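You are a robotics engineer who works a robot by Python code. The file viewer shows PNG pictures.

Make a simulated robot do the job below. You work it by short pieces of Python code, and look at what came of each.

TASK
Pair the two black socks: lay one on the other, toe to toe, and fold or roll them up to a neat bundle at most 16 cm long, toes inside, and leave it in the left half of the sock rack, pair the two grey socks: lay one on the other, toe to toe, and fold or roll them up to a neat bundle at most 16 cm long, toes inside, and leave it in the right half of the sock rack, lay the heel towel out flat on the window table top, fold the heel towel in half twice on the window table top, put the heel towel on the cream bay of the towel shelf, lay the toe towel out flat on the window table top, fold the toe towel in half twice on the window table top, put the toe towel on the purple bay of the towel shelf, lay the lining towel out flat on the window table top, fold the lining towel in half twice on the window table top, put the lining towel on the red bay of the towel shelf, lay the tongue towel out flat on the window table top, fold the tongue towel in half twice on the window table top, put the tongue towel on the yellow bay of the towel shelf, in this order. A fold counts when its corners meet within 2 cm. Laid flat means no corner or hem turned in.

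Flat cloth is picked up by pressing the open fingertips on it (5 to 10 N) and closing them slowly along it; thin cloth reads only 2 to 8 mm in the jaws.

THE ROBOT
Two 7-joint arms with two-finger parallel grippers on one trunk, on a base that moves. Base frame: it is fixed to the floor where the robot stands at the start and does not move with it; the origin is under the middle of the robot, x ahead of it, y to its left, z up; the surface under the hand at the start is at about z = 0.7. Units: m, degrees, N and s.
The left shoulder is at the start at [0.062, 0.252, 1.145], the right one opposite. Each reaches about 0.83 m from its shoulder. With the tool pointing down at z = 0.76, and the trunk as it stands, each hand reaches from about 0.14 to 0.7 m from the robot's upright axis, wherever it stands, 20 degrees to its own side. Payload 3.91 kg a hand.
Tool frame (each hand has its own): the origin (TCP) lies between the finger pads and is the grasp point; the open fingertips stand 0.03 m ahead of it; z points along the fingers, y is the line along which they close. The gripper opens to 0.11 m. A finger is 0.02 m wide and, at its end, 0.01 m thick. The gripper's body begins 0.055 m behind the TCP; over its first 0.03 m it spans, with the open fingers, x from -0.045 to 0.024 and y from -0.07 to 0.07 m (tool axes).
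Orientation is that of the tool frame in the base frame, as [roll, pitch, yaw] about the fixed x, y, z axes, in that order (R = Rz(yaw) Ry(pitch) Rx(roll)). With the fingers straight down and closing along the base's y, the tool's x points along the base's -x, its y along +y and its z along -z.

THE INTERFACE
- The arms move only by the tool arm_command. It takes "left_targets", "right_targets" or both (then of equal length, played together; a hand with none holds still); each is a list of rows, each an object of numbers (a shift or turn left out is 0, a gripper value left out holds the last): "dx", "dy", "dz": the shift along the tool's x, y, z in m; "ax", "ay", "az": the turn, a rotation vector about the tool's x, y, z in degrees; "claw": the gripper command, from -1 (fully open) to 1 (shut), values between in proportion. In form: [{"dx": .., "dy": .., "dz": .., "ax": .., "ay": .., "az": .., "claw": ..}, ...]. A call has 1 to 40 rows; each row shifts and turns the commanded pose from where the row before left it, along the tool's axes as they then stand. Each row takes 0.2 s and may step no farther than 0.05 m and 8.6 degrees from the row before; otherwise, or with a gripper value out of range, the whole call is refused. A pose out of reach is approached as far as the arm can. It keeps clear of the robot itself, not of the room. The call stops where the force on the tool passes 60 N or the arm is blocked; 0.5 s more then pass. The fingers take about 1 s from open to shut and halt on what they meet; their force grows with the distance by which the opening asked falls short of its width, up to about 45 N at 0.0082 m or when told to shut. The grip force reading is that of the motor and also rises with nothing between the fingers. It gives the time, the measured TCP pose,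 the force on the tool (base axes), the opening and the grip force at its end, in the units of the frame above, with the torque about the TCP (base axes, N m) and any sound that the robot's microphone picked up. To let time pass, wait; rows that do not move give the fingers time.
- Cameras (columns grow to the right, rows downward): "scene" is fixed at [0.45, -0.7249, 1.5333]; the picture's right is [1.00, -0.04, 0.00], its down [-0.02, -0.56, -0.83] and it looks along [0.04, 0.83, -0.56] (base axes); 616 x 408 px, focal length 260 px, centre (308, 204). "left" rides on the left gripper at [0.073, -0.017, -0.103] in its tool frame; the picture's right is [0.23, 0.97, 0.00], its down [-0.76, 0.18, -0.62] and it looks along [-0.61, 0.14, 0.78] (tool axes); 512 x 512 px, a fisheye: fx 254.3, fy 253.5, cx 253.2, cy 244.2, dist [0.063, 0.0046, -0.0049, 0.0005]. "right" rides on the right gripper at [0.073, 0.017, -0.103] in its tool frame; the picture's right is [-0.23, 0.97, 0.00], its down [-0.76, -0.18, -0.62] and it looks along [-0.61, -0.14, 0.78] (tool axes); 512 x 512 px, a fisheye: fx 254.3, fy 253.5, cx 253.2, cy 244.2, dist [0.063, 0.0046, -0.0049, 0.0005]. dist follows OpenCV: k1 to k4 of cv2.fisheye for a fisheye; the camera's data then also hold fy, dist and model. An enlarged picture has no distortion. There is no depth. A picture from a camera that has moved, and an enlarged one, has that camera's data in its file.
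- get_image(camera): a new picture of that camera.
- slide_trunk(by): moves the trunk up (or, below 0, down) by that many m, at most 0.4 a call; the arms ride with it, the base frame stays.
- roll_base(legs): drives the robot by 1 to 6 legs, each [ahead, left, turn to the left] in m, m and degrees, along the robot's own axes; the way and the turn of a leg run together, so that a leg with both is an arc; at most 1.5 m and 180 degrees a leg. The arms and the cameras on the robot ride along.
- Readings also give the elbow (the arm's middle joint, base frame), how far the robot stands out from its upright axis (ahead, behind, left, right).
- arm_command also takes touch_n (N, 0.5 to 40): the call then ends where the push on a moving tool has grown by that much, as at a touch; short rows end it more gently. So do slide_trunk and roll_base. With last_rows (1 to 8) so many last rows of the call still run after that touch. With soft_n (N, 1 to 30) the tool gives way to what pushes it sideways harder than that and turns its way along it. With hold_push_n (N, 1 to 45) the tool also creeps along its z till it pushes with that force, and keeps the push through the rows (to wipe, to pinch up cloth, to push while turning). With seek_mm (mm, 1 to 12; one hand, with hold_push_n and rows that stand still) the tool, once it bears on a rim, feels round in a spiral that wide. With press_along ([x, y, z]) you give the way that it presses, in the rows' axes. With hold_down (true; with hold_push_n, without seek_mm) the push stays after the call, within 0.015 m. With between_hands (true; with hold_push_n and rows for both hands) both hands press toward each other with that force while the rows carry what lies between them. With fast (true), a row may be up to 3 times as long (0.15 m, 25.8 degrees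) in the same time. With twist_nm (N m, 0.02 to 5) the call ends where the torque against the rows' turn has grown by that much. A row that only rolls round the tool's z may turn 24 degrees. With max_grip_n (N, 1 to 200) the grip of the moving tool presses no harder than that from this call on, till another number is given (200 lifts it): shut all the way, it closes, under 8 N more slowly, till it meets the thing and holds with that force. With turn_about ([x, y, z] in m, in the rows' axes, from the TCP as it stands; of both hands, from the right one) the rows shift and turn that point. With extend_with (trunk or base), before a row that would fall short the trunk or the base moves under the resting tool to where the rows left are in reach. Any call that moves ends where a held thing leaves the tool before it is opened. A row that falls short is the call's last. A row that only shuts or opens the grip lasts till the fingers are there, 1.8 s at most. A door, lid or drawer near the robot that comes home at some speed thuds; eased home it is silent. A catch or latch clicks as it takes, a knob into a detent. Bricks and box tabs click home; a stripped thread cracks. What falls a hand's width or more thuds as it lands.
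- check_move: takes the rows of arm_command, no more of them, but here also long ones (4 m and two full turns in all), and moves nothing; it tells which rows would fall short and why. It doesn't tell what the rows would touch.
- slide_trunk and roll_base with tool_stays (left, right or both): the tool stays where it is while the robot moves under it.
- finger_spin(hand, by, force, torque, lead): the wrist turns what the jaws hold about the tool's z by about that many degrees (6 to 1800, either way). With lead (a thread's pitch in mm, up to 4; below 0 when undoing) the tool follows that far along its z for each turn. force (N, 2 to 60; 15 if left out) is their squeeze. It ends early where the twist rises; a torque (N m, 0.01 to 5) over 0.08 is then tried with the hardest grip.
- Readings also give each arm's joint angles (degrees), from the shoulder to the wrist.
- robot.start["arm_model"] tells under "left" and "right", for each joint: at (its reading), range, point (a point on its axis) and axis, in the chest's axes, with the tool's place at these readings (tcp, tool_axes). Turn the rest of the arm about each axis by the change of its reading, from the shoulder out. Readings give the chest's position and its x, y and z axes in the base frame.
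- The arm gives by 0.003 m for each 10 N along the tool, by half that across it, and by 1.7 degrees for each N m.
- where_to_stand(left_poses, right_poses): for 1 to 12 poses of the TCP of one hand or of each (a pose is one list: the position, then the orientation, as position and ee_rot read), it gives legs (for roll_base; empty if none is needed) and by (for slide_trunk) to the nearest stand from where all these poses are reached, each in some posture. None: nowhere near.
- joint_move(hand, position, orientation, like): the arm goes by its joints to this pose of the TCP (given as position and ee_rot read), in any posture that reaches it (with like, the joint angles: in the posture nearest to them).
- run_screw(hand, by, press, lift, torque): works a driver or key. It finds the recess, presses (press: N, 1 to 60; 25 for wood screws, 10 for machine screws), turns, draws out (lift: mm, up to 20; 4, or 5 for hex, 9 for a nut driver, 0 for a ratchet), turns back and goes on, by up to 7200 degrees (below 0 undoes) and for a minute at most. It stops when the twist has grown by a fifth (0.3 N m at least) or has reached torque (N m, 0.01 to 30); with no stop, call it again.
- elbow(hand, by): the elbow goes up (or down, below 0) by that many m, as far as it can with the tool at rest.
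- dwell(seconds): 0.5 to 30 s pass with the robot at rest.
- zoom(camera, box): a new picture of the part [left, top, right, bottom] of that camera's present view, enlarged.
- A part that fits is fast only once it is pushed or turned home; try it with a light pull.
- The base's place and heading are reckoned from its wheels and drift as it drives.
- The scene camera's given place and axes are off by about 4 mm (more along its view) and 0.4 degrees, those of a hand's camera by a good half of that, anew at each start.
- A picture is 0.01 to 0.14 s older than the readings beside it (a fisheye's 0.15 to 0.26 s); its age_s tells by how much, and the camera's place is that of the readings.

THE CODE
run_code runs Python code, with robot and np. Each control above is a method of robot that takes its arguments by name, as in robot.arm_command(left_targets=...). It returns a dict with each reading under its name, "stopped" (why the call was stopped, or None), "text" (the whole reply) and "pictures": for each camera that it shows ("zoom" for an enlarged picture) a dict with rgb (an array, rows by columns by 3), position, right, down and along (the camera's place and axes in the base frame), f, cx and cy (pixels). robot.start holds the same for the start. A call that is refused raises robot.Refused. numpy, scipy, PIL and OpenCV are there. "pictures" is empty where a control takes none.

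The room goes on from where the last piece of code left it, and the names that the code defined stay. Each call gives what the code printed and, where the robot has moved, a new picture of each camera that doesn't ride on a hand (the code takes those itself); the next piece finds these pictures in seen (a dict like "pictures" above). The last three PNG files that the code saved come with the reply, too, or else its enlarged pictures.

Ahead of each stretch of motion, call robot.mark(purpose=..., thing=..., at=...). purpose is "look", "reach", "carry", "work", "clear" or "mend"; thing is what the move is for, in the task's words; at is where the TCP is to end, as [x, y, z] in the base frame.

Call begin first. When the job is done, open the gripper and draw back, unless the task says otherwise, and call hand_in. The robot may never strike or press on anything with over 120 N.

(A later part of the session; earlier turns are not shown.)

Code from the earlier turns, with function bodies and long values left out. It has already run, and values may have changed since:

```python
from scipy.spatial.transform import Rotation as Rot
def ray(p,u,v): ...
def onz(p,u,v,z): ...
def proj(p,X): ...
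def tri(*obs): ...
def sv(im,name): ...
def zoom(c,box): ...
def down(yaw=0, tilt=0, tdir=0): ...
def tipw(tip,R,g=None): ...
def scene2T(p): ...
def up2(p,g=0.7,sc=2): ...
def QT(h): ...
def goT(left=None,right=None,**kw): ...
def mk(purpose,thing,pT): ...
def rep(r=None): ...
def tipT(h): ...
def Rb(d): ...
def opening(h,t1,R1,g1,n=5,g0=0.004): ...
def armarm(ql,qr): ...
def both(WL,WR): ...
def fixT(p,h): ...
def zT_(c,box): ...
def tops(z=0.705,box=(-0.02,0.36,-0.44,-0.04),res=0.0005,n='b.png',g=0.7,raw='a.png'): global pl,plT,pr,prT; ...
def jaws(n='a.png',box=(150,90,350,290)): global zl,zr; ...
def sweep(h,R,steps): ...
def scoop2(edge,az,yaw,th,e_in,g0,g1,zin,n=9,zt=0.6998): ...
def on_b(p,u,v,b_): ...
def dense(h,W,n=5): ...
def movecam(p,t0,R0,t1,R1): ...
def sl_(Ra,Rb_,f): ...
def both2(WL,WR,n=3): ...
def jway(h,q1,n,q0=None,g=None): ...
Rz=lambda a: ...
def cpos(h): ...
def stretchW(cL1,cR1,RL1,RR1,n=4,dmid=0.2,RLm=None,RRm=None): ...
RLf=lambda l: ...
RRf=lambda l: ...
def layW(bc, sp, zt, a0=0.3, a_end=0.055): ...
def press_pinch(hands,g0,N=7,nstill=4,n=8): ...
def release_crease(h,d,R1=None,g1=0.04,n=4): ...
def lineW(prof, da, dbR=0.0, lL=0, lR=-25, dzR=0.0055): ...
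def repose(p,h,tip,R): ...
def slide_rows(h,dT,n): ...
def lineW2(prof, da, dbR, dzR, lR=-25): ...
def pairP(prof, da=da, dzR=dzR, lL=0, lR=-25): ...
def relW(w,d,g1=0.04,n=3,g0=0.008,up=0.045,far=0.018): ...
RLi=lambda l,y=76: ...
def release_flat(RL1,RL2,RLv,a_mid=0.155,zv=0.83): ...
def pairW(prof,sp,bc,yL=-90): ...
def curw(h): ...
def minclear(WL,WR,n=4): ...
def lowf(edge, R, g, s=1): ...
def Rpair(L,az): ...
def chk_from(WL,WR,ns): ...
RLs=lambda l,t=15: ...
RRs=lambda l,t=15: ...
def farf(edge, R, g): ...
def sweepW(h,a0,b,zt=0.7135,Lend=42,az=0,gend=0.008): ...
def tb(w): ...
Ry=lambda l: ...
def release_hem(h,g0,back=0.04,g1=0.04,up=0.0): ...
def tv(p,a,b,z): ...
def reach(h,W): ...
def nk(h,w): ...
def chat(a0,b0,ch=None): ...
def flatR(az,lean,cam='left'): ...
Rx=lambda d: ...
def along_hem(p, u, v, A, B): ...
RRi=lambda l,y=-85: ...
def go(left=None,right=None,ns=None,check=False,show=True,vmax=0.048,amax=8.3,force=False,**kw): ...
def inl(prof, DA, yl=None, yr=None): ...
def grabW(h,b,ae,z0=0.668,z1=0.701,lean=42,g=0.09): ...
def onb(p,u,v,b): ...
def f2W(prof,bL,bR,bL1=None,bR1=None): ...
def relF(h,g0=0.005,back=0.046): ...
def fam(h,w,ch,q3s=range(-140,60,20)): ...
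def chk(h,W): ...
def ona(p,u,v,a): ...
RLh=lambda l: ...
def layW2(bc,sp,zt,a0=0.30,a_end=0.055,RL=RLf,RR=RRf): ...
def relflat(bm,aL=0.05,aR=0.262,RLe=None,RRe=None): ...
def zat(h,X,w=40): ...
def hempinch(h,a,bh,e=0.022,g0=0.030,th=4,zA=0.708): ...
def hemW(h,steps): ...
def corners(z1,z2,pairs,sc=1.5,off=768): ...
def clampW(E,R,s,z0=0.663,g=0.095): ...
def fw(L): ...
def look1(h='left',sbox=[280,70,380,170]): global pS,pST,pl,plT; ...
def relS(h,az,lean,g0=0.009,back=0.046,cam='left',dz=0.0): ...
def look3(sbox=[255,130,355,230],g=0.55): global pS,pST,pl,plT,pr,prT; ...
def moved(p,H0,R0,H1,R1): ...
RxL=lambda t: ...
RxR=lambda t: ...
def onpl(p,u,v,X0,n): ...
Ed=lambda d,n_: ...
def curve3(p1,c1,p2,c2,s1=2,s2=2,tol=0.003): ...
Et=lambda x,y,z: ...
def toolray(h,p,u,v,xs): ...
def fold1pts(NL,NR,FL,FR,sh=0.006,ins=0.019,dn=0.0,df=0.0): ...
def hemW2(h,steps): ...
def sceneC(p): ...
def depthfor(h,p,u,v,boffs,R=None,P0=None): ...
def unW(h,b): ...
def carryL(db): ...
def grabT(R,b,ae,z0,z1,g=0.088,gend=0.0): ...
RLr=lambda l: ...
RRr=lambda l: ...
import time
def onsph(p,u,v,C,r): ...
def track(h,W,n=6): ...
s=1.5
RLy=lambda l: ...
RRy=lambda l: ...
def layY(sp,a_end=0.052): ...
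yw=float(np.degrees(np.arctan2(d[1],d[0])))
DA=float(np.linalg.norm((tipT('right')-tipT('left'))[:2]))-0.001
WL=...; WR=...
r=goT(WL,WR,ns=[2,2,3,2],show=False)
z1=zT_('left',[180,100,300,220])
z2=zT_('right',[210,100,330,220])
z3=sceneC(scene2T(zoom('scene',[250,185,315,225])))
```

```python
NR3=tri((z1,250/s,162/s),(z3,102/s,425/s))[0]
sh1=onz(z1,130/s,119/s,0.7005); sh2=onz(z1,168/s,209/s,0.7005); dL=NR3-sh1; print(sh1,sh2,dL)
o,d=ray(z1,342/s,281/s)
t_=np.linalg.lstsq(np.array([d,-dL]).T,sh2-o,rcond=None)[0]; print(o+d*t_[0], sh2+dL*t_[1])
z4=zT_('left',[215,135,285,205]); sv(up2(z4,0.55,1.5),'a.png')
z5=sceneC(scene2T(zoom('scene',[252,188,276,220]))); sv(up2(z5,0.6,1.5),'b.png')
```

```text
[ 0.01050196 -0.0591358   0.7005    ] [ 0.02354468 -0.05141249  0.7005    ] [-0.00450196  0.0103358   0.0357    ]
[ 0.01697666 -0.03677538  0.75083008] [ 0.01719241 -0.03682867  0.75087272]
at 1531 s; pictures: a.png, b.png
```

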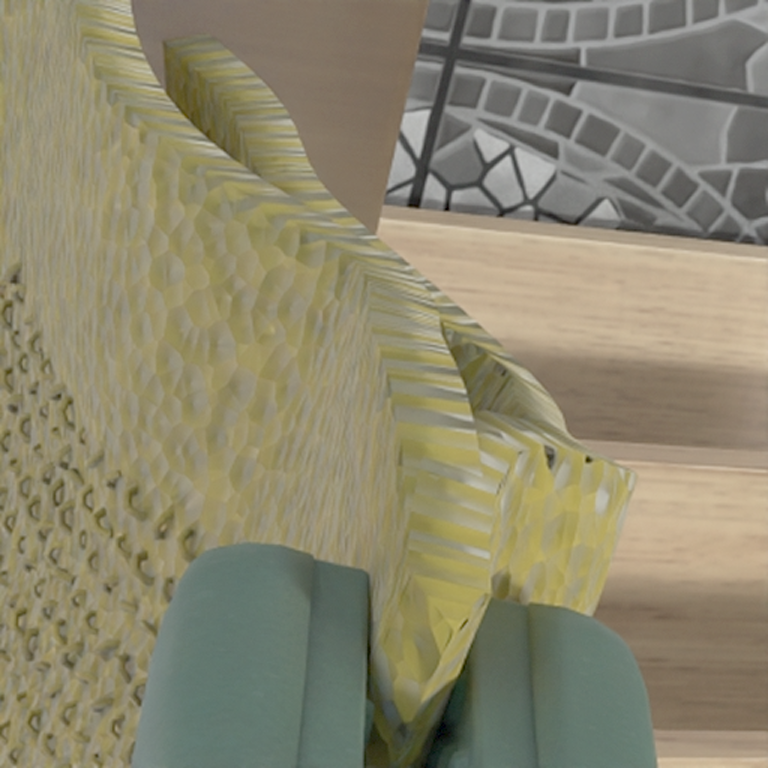

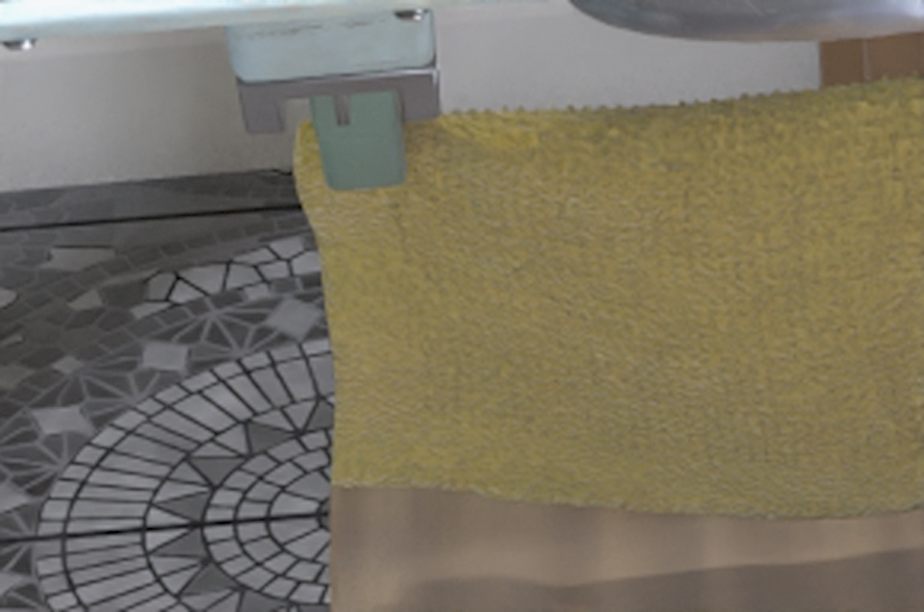

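```python
WL,WR=inl([(0.029,b,z,0,l) for b,z,l in[(-0.052,0.822,25),(-0.072,0.808,26),(-0.106,0.795,27),(-0.148,0.770,28),(-0.180,0.734,28),(-0.190,0.716,28)]],DA)
minclear(WL,WR); goT(WL,WR,ns=[2,1,2,2,2,2],check=True)
mk('work','tongue towel',WL[-1][0])
r=goT(WL,WR,ns=[2,1,2,2,2,2],show=False); rep(r)
tops(0.706,(-0.04,0.34,-0.28,0.05),0.0005,g=0.7)
```

```text
armarm (0.081, 'fore', 'fore', 9) L (0.031, 'finger/top', 23) R (0.031, 'finger/top', 23) err 0
[2, 1, 2, 2, 2, 2] every row is in reach
t 1534.5 stop None
  left tip [ 0.028 -0.191  0.715] gap 0.0041 F [0.3, 0.2, 0.5] q [98.3, -17.9, -113.8, 82.9, 81.7, -98.0, 107.1] (0.031, 'finger/top')
  right tip [ 0.254 -0.19   0.715] gap 0.0039 F [-0.1, -0.1, 0.5] q [106.1, 26.9, -112.7, 84.6, 102.8, -38.6, -132.7] (0.03, 'finger/top')
at 1535 s; pictures: scene, b.png, a.png
```

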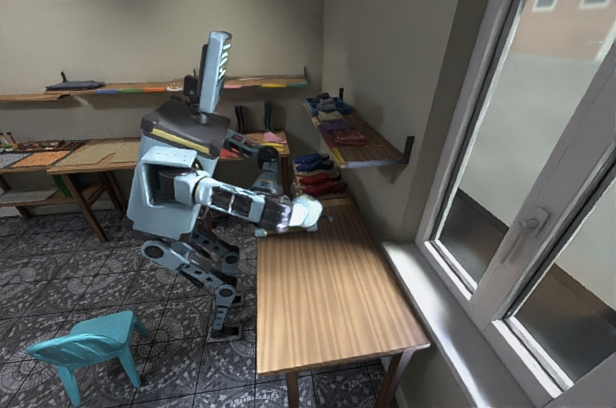

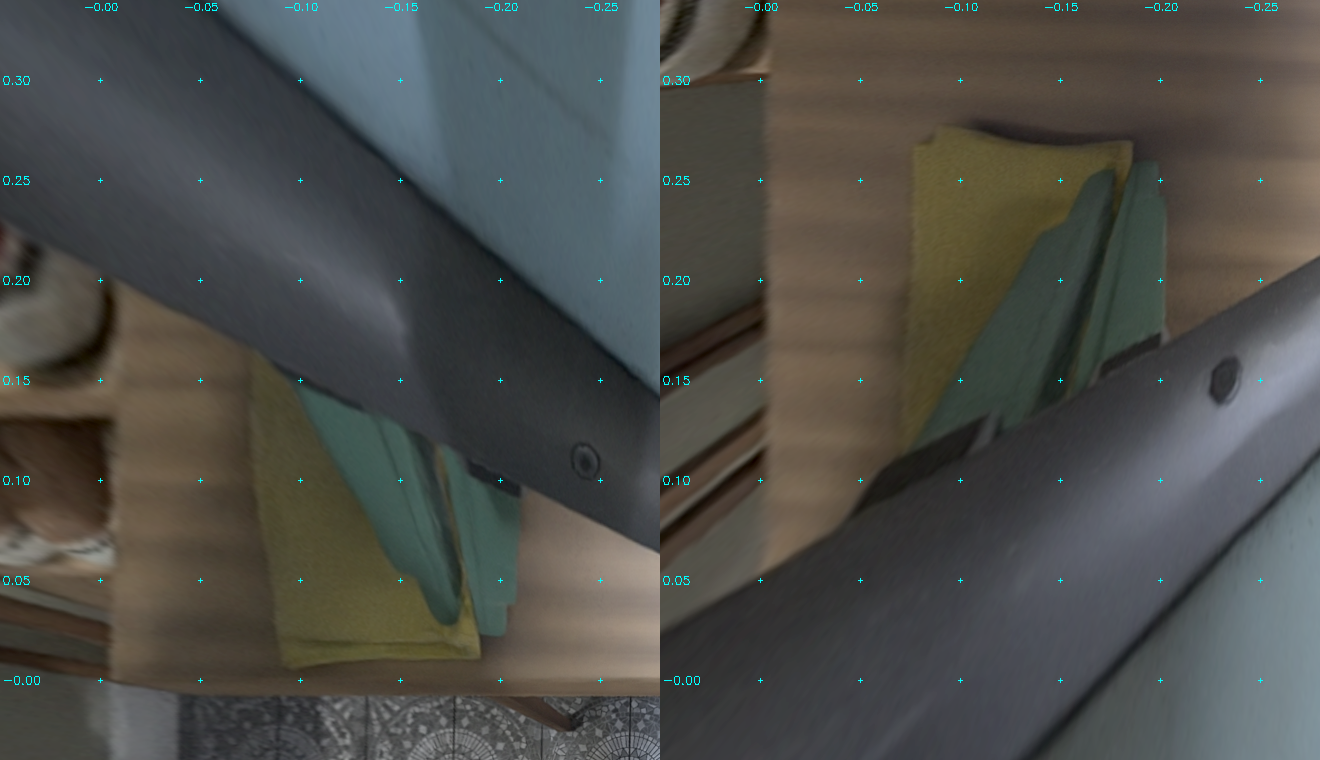

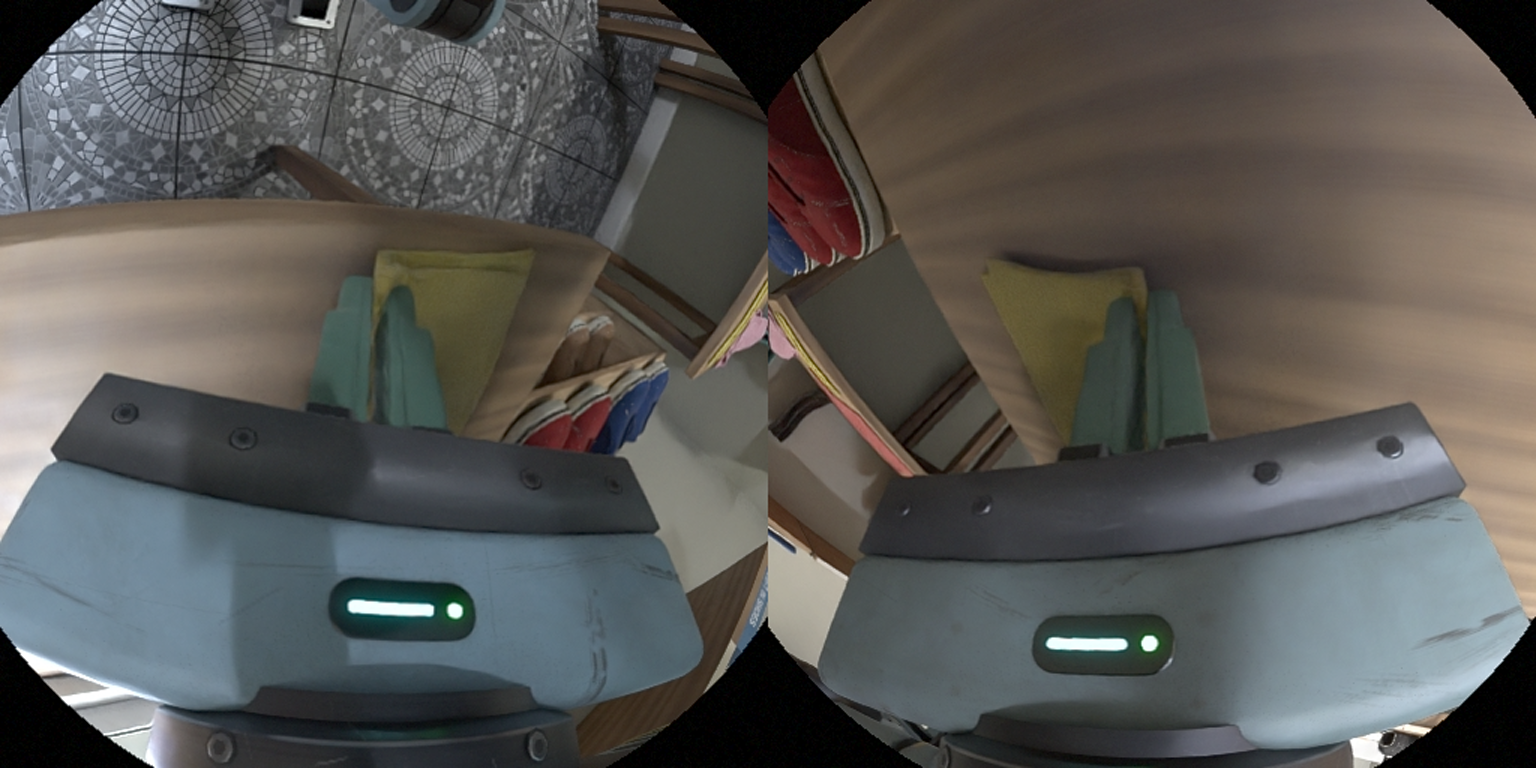

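```python
zA=zat('left',(0.012,-0.095,0.706),30); zB=zat('right',(0.27,-0.09,0.706),30)
sv(np.hstack([up2(zA,0.55,1.5),up2(zB,0.55,1.5)]),'c.png')
WL=relW(curw('left'),(0,-1,0),g0=0.005); WR=relW(curw('right'),(0,-1,0),g0=0.005)
minclear(WL,WR)
mk('clear','tongue towel',WL[-1][0])
r=goT(WL,WR,ns=[1,1,1,2],show=False); rep(r)
tops(0.706,(-0.04,0.34,-0.28,0.05),0.0005,g=0.7,raw=None)
zA2=zat('left',(0.012,-0.13,0.706),60); zB2=zat('right',(0.27,-0.13,0.706),60)
sv(np.hstack([up2(zA2,0.55,1.5),up2(zB2,0.55,1.5)]),'a.png')
```

```text
armarm (0.082, 'fore', 'fore', 11) L (0.031, 'finger/top', 0) R (0.03, 'finger/top', 0) err 0
t 1536.4 stop None
  left tip [ 0.028 -0.21   0.762] gap 0.0398 F [0.2, 0.4, 0.1] q [95.2, -18.2, -103.4, 83.5, 77.6, -108.9, 106.8] (0.076, 'finger/top')
  right tip [ 0.252 -0.208  0.761] gap 0.0399 F [0.1, -1.7, 0.2] q [110.8, 32.1, -111.2, 91.4, 102.7, -42.2, -130.6] (0.077, 'finger/top')
at 1536 s; pictures: scene, c.png, b.png, a.png
```

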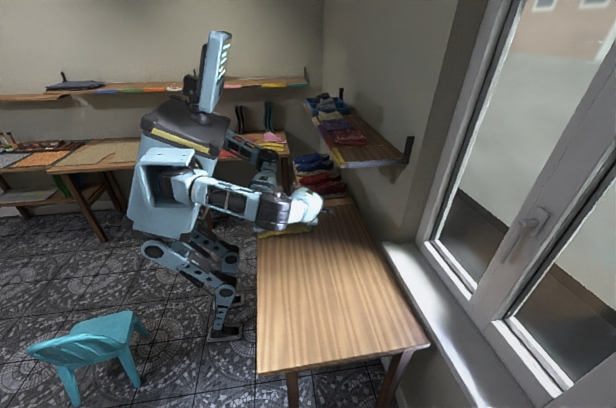

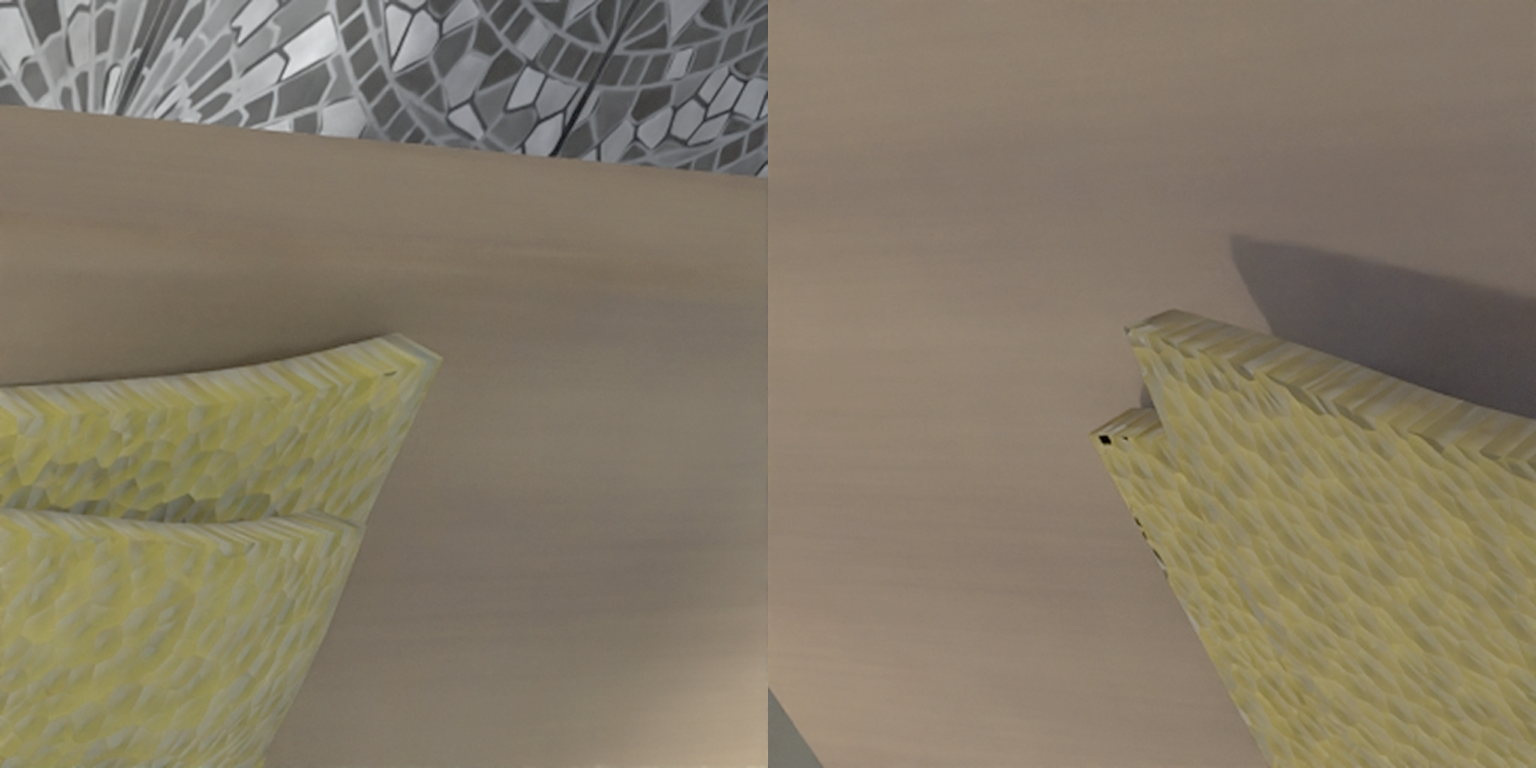

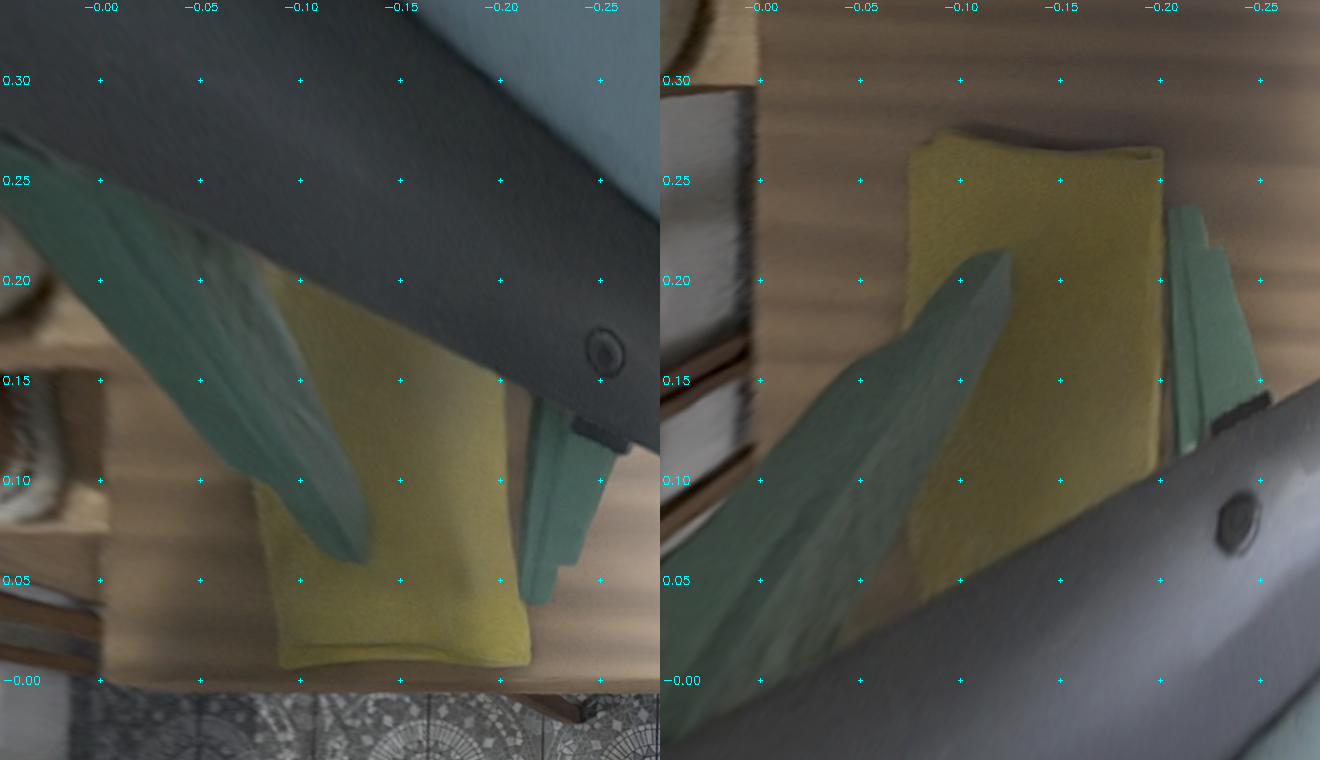

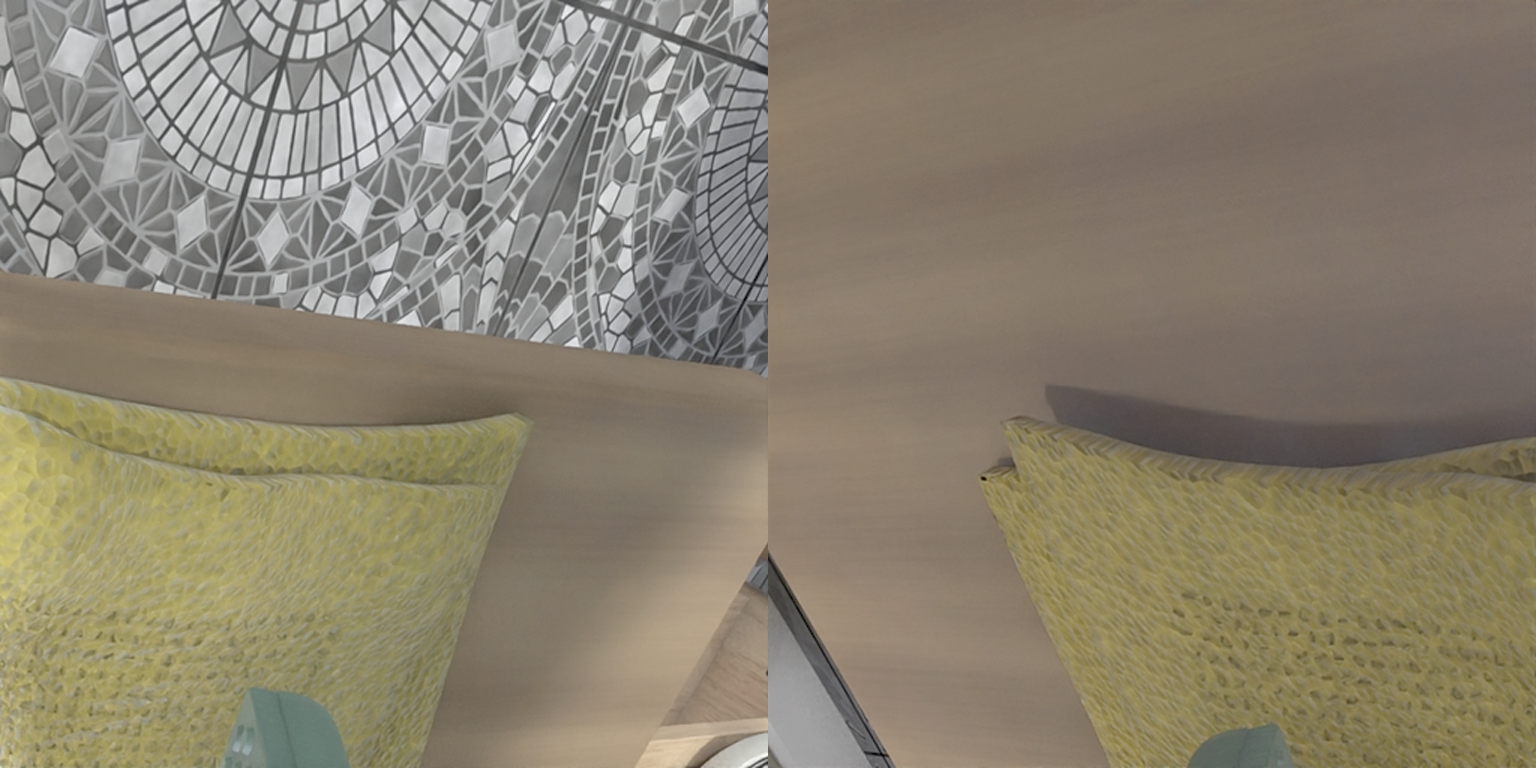

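```python
o_=768
Nb=tri((zA,441/s,358/s),(zA2,532/s,421/s)); Nt=tri((zA,363/s,528/s),(zA2,499/s,488/s))
Fb=tri((zB,(1091-o_)/s,435/s),(zB2,(979-o_)/s,478/s)); Ft=tri((zB,(1126-o_)/s,329/s),(zB2,(1002-o_)/s,422/s))
print(Nb,Nt,Fb,Ft,sep='\n')
for nm,p,uv,zs in(('Nb',zA2,(532,421),(0.705,0.708)),('Nt',zA2,(499,488),(0.708,0.712)),('Fb',zB2,(979-o_,478),(0.705,)),('Ft',zB2,(1002-o_,422),(0.709,0.712,0.716))):
    print(nm,[onz(p,uv[0]/s,uv[1]/s,z_).round(4) for z_ in zs])
shd=onz(zB2,(1046-o_)/s,386/s,0.7005);print(shd)
z3=sceneC(scene2T(zoom('scene',[250,200,320,245]))); sv(up2(z3,0.6,1.5),'b.png')
```

```text
(array([ 0.0074, -0.0892,  0.7059]), [0.0004, 0.0004])
(array([ 0.0165, -0.1004,  0.7144]), [0.0006, 0.0006])
(array([ 0.2627, -0.0647,  0.6979]), [0.0008, 0.0008])
(array([ 0.274 , -0.0831,  0.7022]), [0.0007, 0.0007])
Nb [array([ 0.0073, -0.088 ,  0.705 ]), array([ 0.0064, -0.0915,  0.708 ])]
Nt [array([ 0.0184, -0.0925,  0.708 ]), array([ 0.0169, -0.0972,  0.712 ])]
Fb [array([ 0.2647, -0.0744,  0.705 ])]
Ft [array([ 0.2756, -0.0919,  0.709 ]), array([ 0.2766, -0.0955,  0.712 ]), array([ 0.2779, -0.1004,  0.716 ])]
[ 0.27829117 -0.09619183  0.7005    ]
at 1536 s; pictures: b.png
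```

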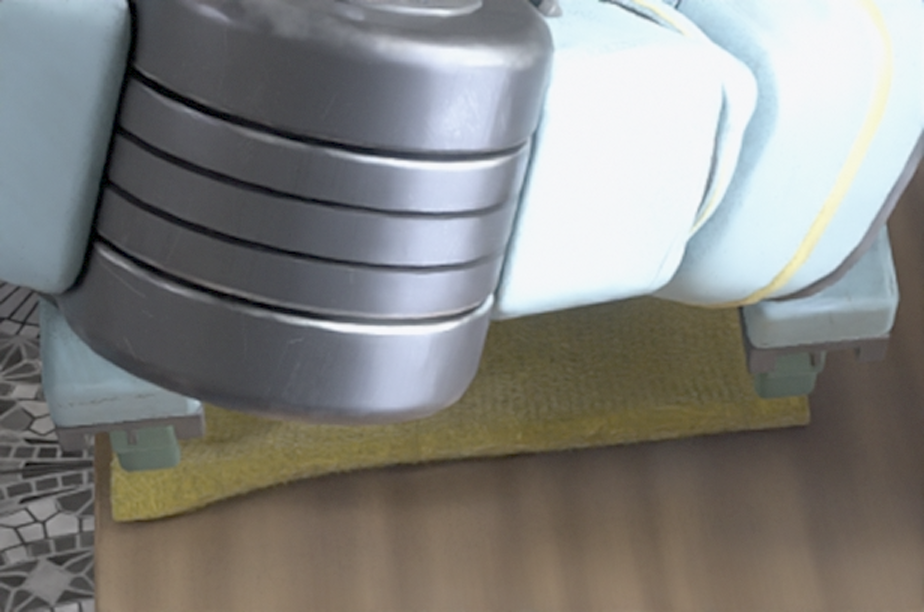

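```python
import linecache,re
ks=[k for k in linecache.cache if re.match(r'code\d+$',k)]
ks.sort(key=lambda k:int(k[4:]))
hit=[k for k in ks if 'hempinch(' in ''.join(linecache.cache[k][2]) or 'hemW2(' in ''.join(linecache.cache[k][2])]
print(len(ks),hit)
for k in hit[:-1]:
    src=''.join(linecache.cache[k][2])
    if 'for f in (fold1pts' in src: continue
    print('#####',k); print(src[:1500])
```

```text
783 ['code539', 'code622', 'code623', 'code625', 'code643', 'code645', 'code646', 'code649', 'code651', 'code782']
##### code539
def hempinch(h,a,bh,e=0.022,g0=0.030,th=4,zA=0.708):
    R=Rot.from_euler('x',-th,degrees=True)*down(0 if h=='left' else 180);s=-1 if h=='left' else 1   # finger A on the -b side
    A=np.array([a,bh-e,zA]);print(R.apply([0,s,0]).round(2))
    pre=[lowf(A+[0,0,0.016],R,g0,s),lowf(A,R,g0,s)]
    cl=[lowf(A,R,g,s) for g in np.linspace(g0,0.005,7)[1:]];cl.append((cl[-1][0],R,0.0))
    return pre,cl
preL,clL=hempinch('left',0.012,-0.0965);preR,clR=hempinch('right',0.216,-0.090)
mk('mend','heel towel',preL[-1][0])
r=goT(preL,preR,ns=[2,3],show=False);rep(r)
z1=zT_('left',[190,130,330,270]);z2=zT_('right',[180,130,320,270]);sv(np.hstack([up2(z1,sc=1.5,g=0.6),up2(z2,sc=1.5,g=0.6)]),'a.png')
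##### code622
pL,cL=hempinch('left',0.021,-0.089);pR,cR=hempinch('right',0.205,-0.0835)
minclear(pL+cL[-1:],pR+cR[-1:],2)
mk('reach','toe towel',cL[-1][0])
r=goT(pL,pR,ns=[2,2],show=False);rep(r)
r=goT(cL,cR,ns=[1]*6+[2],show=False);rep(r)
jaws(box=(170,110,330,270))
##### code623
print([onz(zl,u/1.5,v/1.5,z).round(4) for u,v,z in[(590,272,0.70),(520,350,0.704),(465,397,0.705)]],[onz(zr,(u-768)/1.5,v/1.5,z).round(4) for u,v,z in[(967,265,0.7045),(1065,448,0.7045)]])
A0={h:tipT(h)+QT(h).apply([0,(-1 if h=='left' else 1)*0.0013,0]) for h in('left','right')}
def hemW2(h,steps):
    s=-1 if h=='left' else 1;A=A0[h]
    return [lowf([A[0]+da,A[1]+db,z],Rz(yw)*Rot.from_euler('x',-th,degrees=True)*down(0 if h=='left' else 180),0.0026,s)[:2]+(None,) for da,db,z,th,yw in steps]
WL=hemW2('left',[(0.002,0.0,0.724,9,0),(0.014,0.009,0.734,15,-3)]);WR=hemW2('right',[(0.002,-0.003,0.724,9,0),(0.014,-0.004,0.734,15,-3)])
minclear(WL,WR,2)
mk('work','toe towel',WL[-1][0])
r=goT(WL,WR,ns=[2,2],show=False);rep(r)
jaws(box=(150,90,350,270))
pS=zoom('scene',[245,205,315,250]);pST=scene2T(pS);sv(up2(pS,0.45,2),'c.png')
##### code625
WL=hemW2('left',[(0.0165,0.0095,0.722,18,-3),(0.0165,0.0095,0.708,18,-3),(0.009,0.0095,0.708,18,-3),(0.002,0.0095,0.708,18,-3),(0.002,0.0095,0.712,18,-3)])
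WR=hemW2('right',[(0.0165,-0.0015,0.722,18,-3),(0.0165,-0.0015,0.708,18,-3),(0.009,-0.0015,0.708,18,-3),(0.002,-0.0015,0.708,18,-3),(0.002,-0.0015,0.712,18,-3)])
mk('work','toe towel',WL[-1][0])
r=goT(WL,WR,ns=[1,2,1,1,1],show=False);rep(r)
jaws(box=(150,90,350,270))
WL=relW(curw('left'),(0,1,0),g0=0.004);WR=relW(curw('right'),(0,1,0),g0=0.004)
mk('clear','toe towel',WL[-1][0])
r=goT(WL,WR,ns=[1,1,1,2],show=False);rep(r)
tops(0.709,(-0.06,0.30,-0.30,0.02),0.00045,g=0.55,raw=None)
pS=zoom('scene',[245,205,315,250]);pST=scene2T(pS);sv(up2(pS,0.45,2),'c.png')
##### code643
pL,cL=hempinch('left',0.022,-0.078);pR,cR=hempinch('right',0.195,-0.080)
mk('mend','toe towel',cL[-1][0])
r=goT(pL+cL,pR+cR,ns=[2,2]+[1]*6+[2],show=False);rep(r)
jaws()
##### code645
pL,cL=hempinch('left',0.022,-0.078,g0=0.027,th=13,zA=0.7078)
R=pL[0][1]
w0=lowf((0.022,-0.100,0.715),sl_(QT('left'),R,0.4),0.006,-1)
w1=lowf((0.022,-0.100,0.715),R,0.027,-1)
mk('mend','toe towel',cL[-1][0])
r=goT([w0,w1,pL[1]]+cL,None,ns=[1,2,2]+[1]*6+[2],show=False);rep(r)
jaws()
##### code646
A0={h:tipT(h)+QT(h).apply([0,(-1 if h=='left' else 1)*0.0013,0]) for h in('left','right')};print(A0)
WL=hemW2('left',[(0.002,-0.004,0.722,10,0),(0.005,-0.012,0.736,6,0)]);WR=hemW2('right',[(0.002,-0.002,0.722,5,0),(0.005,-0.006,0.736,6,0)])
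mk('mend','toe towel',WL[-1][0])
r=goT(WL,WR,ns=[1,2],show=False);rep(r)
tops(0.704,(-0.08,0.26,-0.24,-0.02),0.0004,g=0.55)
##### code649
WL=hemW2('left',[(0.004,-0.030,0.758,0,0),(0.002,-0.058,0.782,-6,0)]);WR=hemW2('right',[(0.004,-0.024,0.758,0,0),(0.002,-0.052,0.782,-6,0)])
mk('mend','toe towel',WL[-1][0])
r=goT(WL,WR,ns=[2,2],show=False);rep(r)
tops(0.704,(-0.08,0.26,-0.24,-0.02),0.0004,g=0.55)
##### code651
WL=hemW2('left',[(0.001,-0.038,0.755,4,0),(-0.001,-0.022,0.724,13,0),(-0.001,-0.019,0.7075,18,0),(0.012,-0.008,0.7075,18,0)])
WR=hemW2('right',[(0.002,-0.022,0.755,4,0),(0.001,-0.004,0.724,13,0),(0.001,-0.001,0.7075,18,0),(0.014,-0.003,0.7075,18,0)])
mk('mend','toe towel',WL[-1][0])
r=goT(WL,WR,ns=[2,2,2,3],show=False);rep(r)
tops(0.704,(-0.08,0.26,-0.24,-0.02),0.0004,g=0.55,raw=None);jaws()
at 1536 s; pictures: none, as the robot has not moved
```

```python
Rp=RLs(30,0)
WL=[tipw((0.05,-0.165,0.772),Rb(8)*Rot.from_euler('x',16,degrees=True)*down(-25)),tipw((0.085,-0.11,0.765),Rb(20)*Rot.from_euler('x',6,degrees=True)*down(-60)),tipw((0.115,-0.07,0.738),Rp,0.0)]
RR_=Rot.from_euler('x',-4,degrees=True)*down(180)
WR=[tipw((0.252,-0.175,0.765),sl_(QT('right'),RR_,0.35)),tipw((0.252,-0.13,0.76),sl_(QT('right'),RR_,0.7)),tipw((0.252,-0.098,0.738),RR_,0.03)]
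minclear(WL,WR); goT(WL,WR,ns=[3,4,4],check=True)
W2=[tipw((0.115,-0.07,0.708),Rp,0.0)];W3=[tipw((0.252,-0.098,0.708),RR_)];W4=[tipw((0.246,-0.08,0.725),Rot.from_euler('x',-12,degrees=True)*down(180))]
minclear(WL+W2+W2,WR+W3+W4)
```

```text
armarm (0.079, 'body', 'body', 9) L (0.052, 'finger/top', 11) R (0.065, 'finger/top', 11) err 0
[4, 5, 4] every row is in reach
armarm (0.061, 'fore', 'fore', 19) L (0.022, 'finger/top', 15) R (0.036, 'finger/top', 15) err 0
at 1536 s; pictures: scene
```

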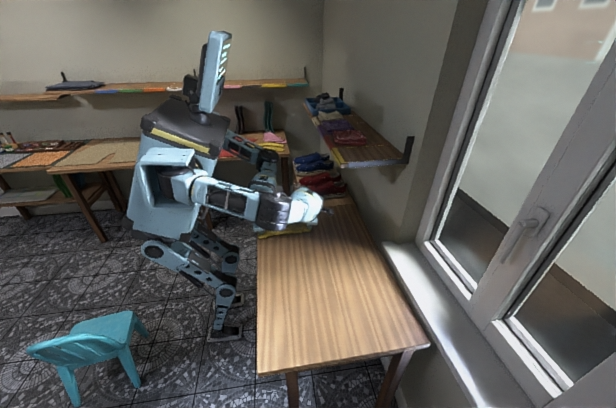

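```python
mk('mend','tongue towel',WR[-1][0])
r=goT(WL,WR,ns=[4,5,4],show=False); rep(r)
tops(0.705,(-0.02,0.31,-0.24,0.02),0.0004,g=0.6,raw=None)
z1=zT_('left',[110,100,420,300]); z2=zT_('right',[170,100,330,260])
sv(np.hstack([up2(z1,0.55,1.5),up2(z2,0.55,1.5)]),'a.png')
z3=sceneC(scene2T(zoom('scene',[255,205,320,245]))); sv(up2(z3,0.6,1.5),'c.png')
```

```text
t 1539.5 stop None
  left tip [ 0.114 -0.071  0.737] gap 0.0 F [0.1, -0.1, -0.2] q [114.2, 10.7, -130.5, 126.6, 35.6, -80.0, 44.0] (0.052, 'finger/top')
  right tip [ 0.253 -0.099  0.737] gap 0.0298 F [0.0, 0.1, 0.2] q [114.0, -5.9, -120.0, 65.3, 98.6, -65.5, -110.3] (0.065, 'finger/top')
at 1539 s; pictures: scene, b.png, a.png, c.png
```

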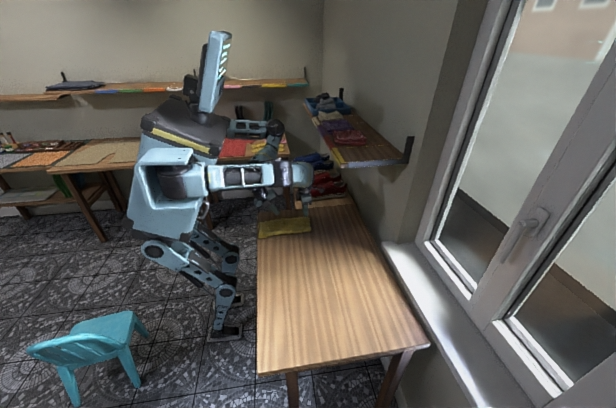

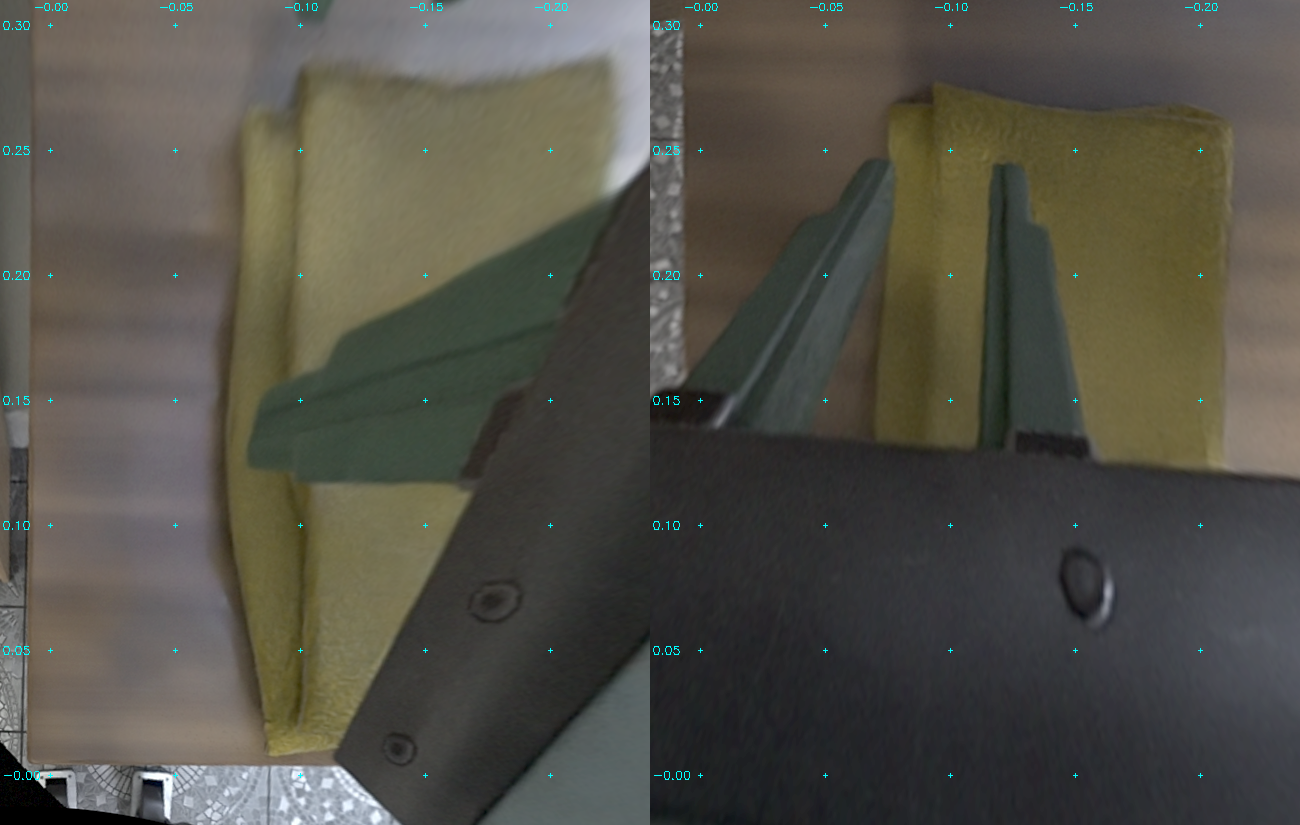

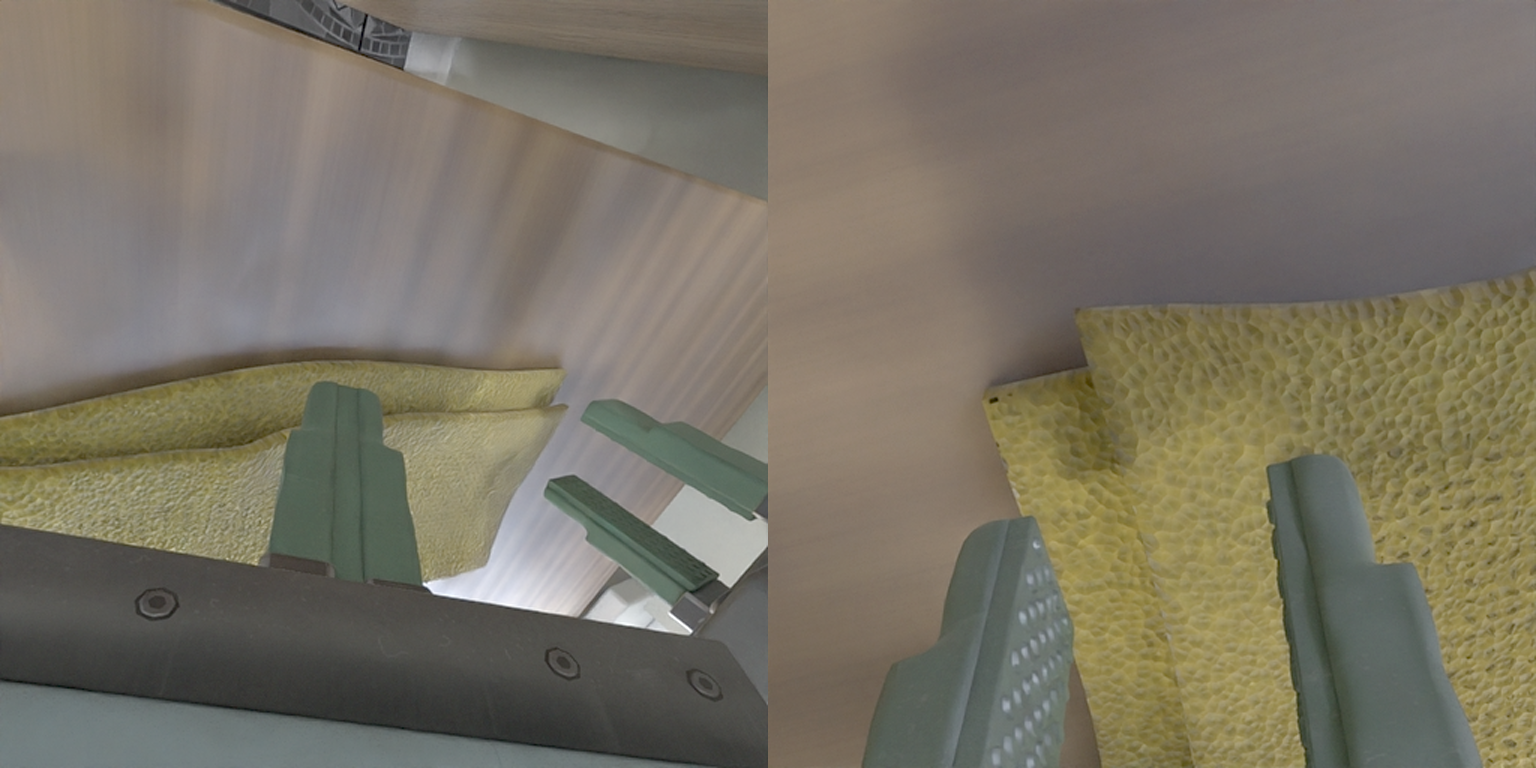

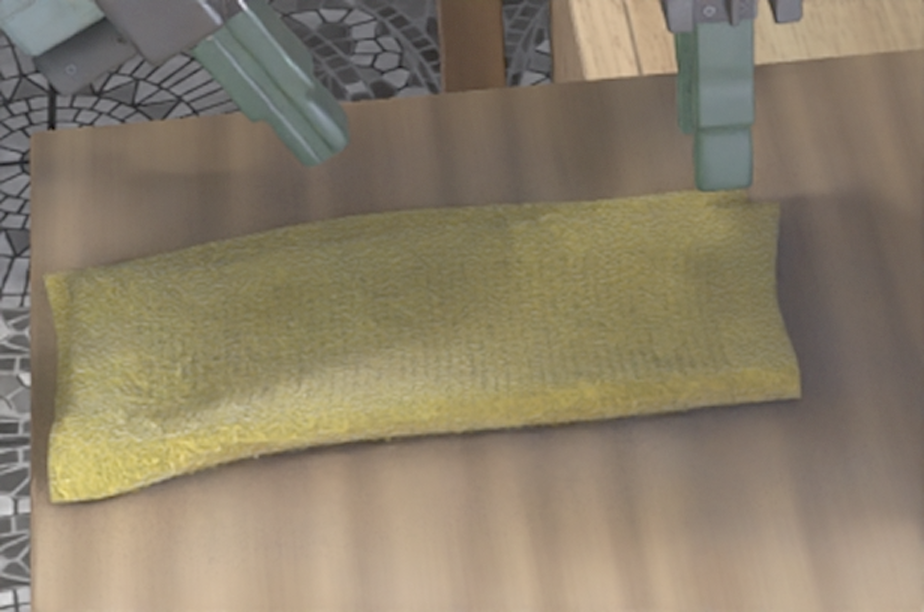

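```python
print('Ft',tri((z1,567/s,406/s),(z2,(1079-768)/s,314/s),(z3,779/s,205/s)),'Fb',tri((z1,564/s,372/s),(z2,(986-768)/s,398/s)))
def match(pa,uva,pb,poly,zs=np.arange(0.700,0.722,0.0005)):
    best=(9e9,)
    P_=np.array(poly,float)/s
    for z_ in zs:
        X=onz(pa,uva[0]/s,uva[1]/s,z_);q=np.array(proj(pb,X))
        for A_,B_ in zip(P_[:-1],P_[1:]):
            t_=np.clip((q-A_)@(B_-A_)/((B_-A_)@(B_-A_)),0,1);d_=np.linalg.norm(A_+t_*(B_-A_)-q)
            best=min(best,(d_,tuple(X.round(4))))
    return best
top=[(385,417),(430,413),(470,409),(520,410),(567,406)];bot=[(380,362),(430,366),(480,372),(520,371),(563,372)]
for uv in((1105,400),(1135,495),(1165,640),(1190,760)): print('top',match(z2,(uv[0]-768,uv[1]),z1,top))
for uv in((1010,480),(1090,720)): print('bot',match(z2,(uv[0]-768,uv[1]),z1,bot))
z4=zT_('left',[300,160,370,230]); sv(up2(z4,0.55,1.5),'a.png')
```

```text
Ft (array([ 0.2769, -0.0961,  0.7096]), [0.0014, 0.0014, 0.0002]) Fb (array([ 0.2665, -0.0783,  0.7052]), [0.0017, 0.0017])
top (np.float64(0.12225631933785874), (np.float64(0.2649), np.float64(-0.0952), np.float64(0.7125)))
top (np.float64(0.20137559603515648), (np.float64(0.248), np.float64(-0.0955), np.float64(0.7115)))
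top (np.float64(0.05605375895791238), (np.float64(0.2196), np.float64(-0.0937), np.float64(0.712)))
top (np.float64(0.11546782878363611), (np.float64(0.191), np.float64(-0.0918), np.float64(0.712)))
bot (np.float64(0.13654474053688762), (np.float64(0.2553), np.float64(-0.077), np.float64(0.7105)))
bot (np.float64(0.03992528558806124), (np.float64(0.204), np.float64(-0.0756), np.float64(0.7095)))
at 1539 s; pictures: a.png
```

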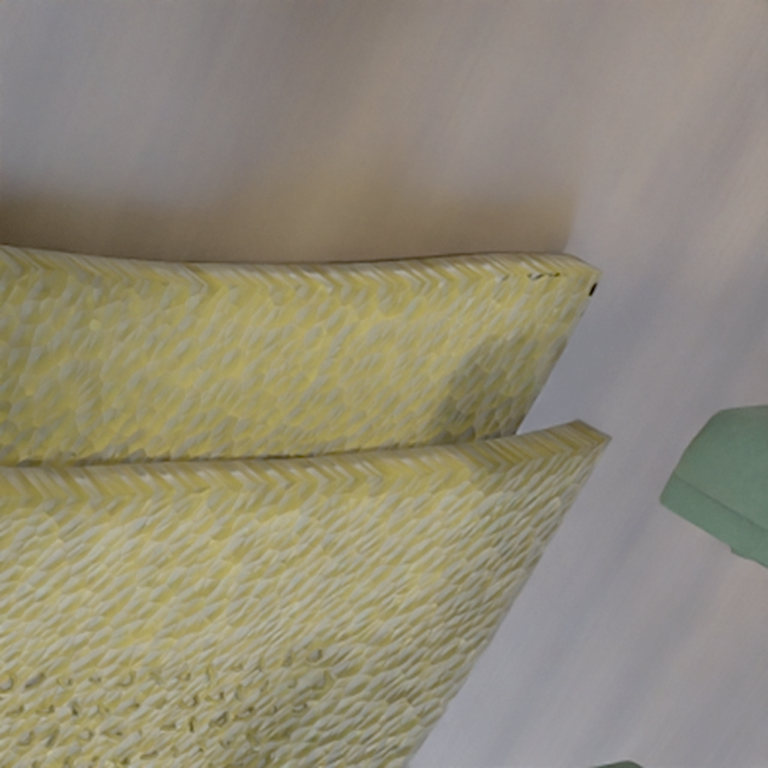

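```python
pR,cR=hempinch('right',0.250,-0.0955,e=0.021,g0=0.027,th=4,zA=0.7082)
WL=[tipw((0.122,-0.0685,0.718),Rp,0.0),tipw((0.125,-0.068,0.7072),Rp,0.0)]
minclear(WL,pR)
mk('mend','tongue towel',pR[-1][0])
r=goT(WL,pR,ns=[1,3],show=False); rep(r)
z1=zT_('left',[190,130,370,250]); z2=zT_('right',[190,130,320,260])
sv(np.hstack([up2(z1,0.55,1.5),up2(z2,0.55,1.5)]),'a.png')
```

```text
[-0.   -1.    0.07]
armarm (0.067, 'body', 'body', 7) L (0.021, 'finger/top', 7) R (0.034, 'finger/top', 7) err 0
t 1540.8 stop None
  left tip [ 0.125 -0.067  0.709] gap 0.0 F [0.0, 0.0, 0.4] q [106.3, 15.0, -127.6, 121.6, 30.3, -80.3, 37.3] (0.023, 'finger/top')
  right tip [ 0.249 -0.103  0.706] gap 0.0269 F [-0.6, 0.2, 1.6] q [110.7, -6.4, -121.5, 63.0, 97.0, -63.4, -110.8] (0.036, 'finger/top')
at 1541 s; pictures: scene, a.png
```

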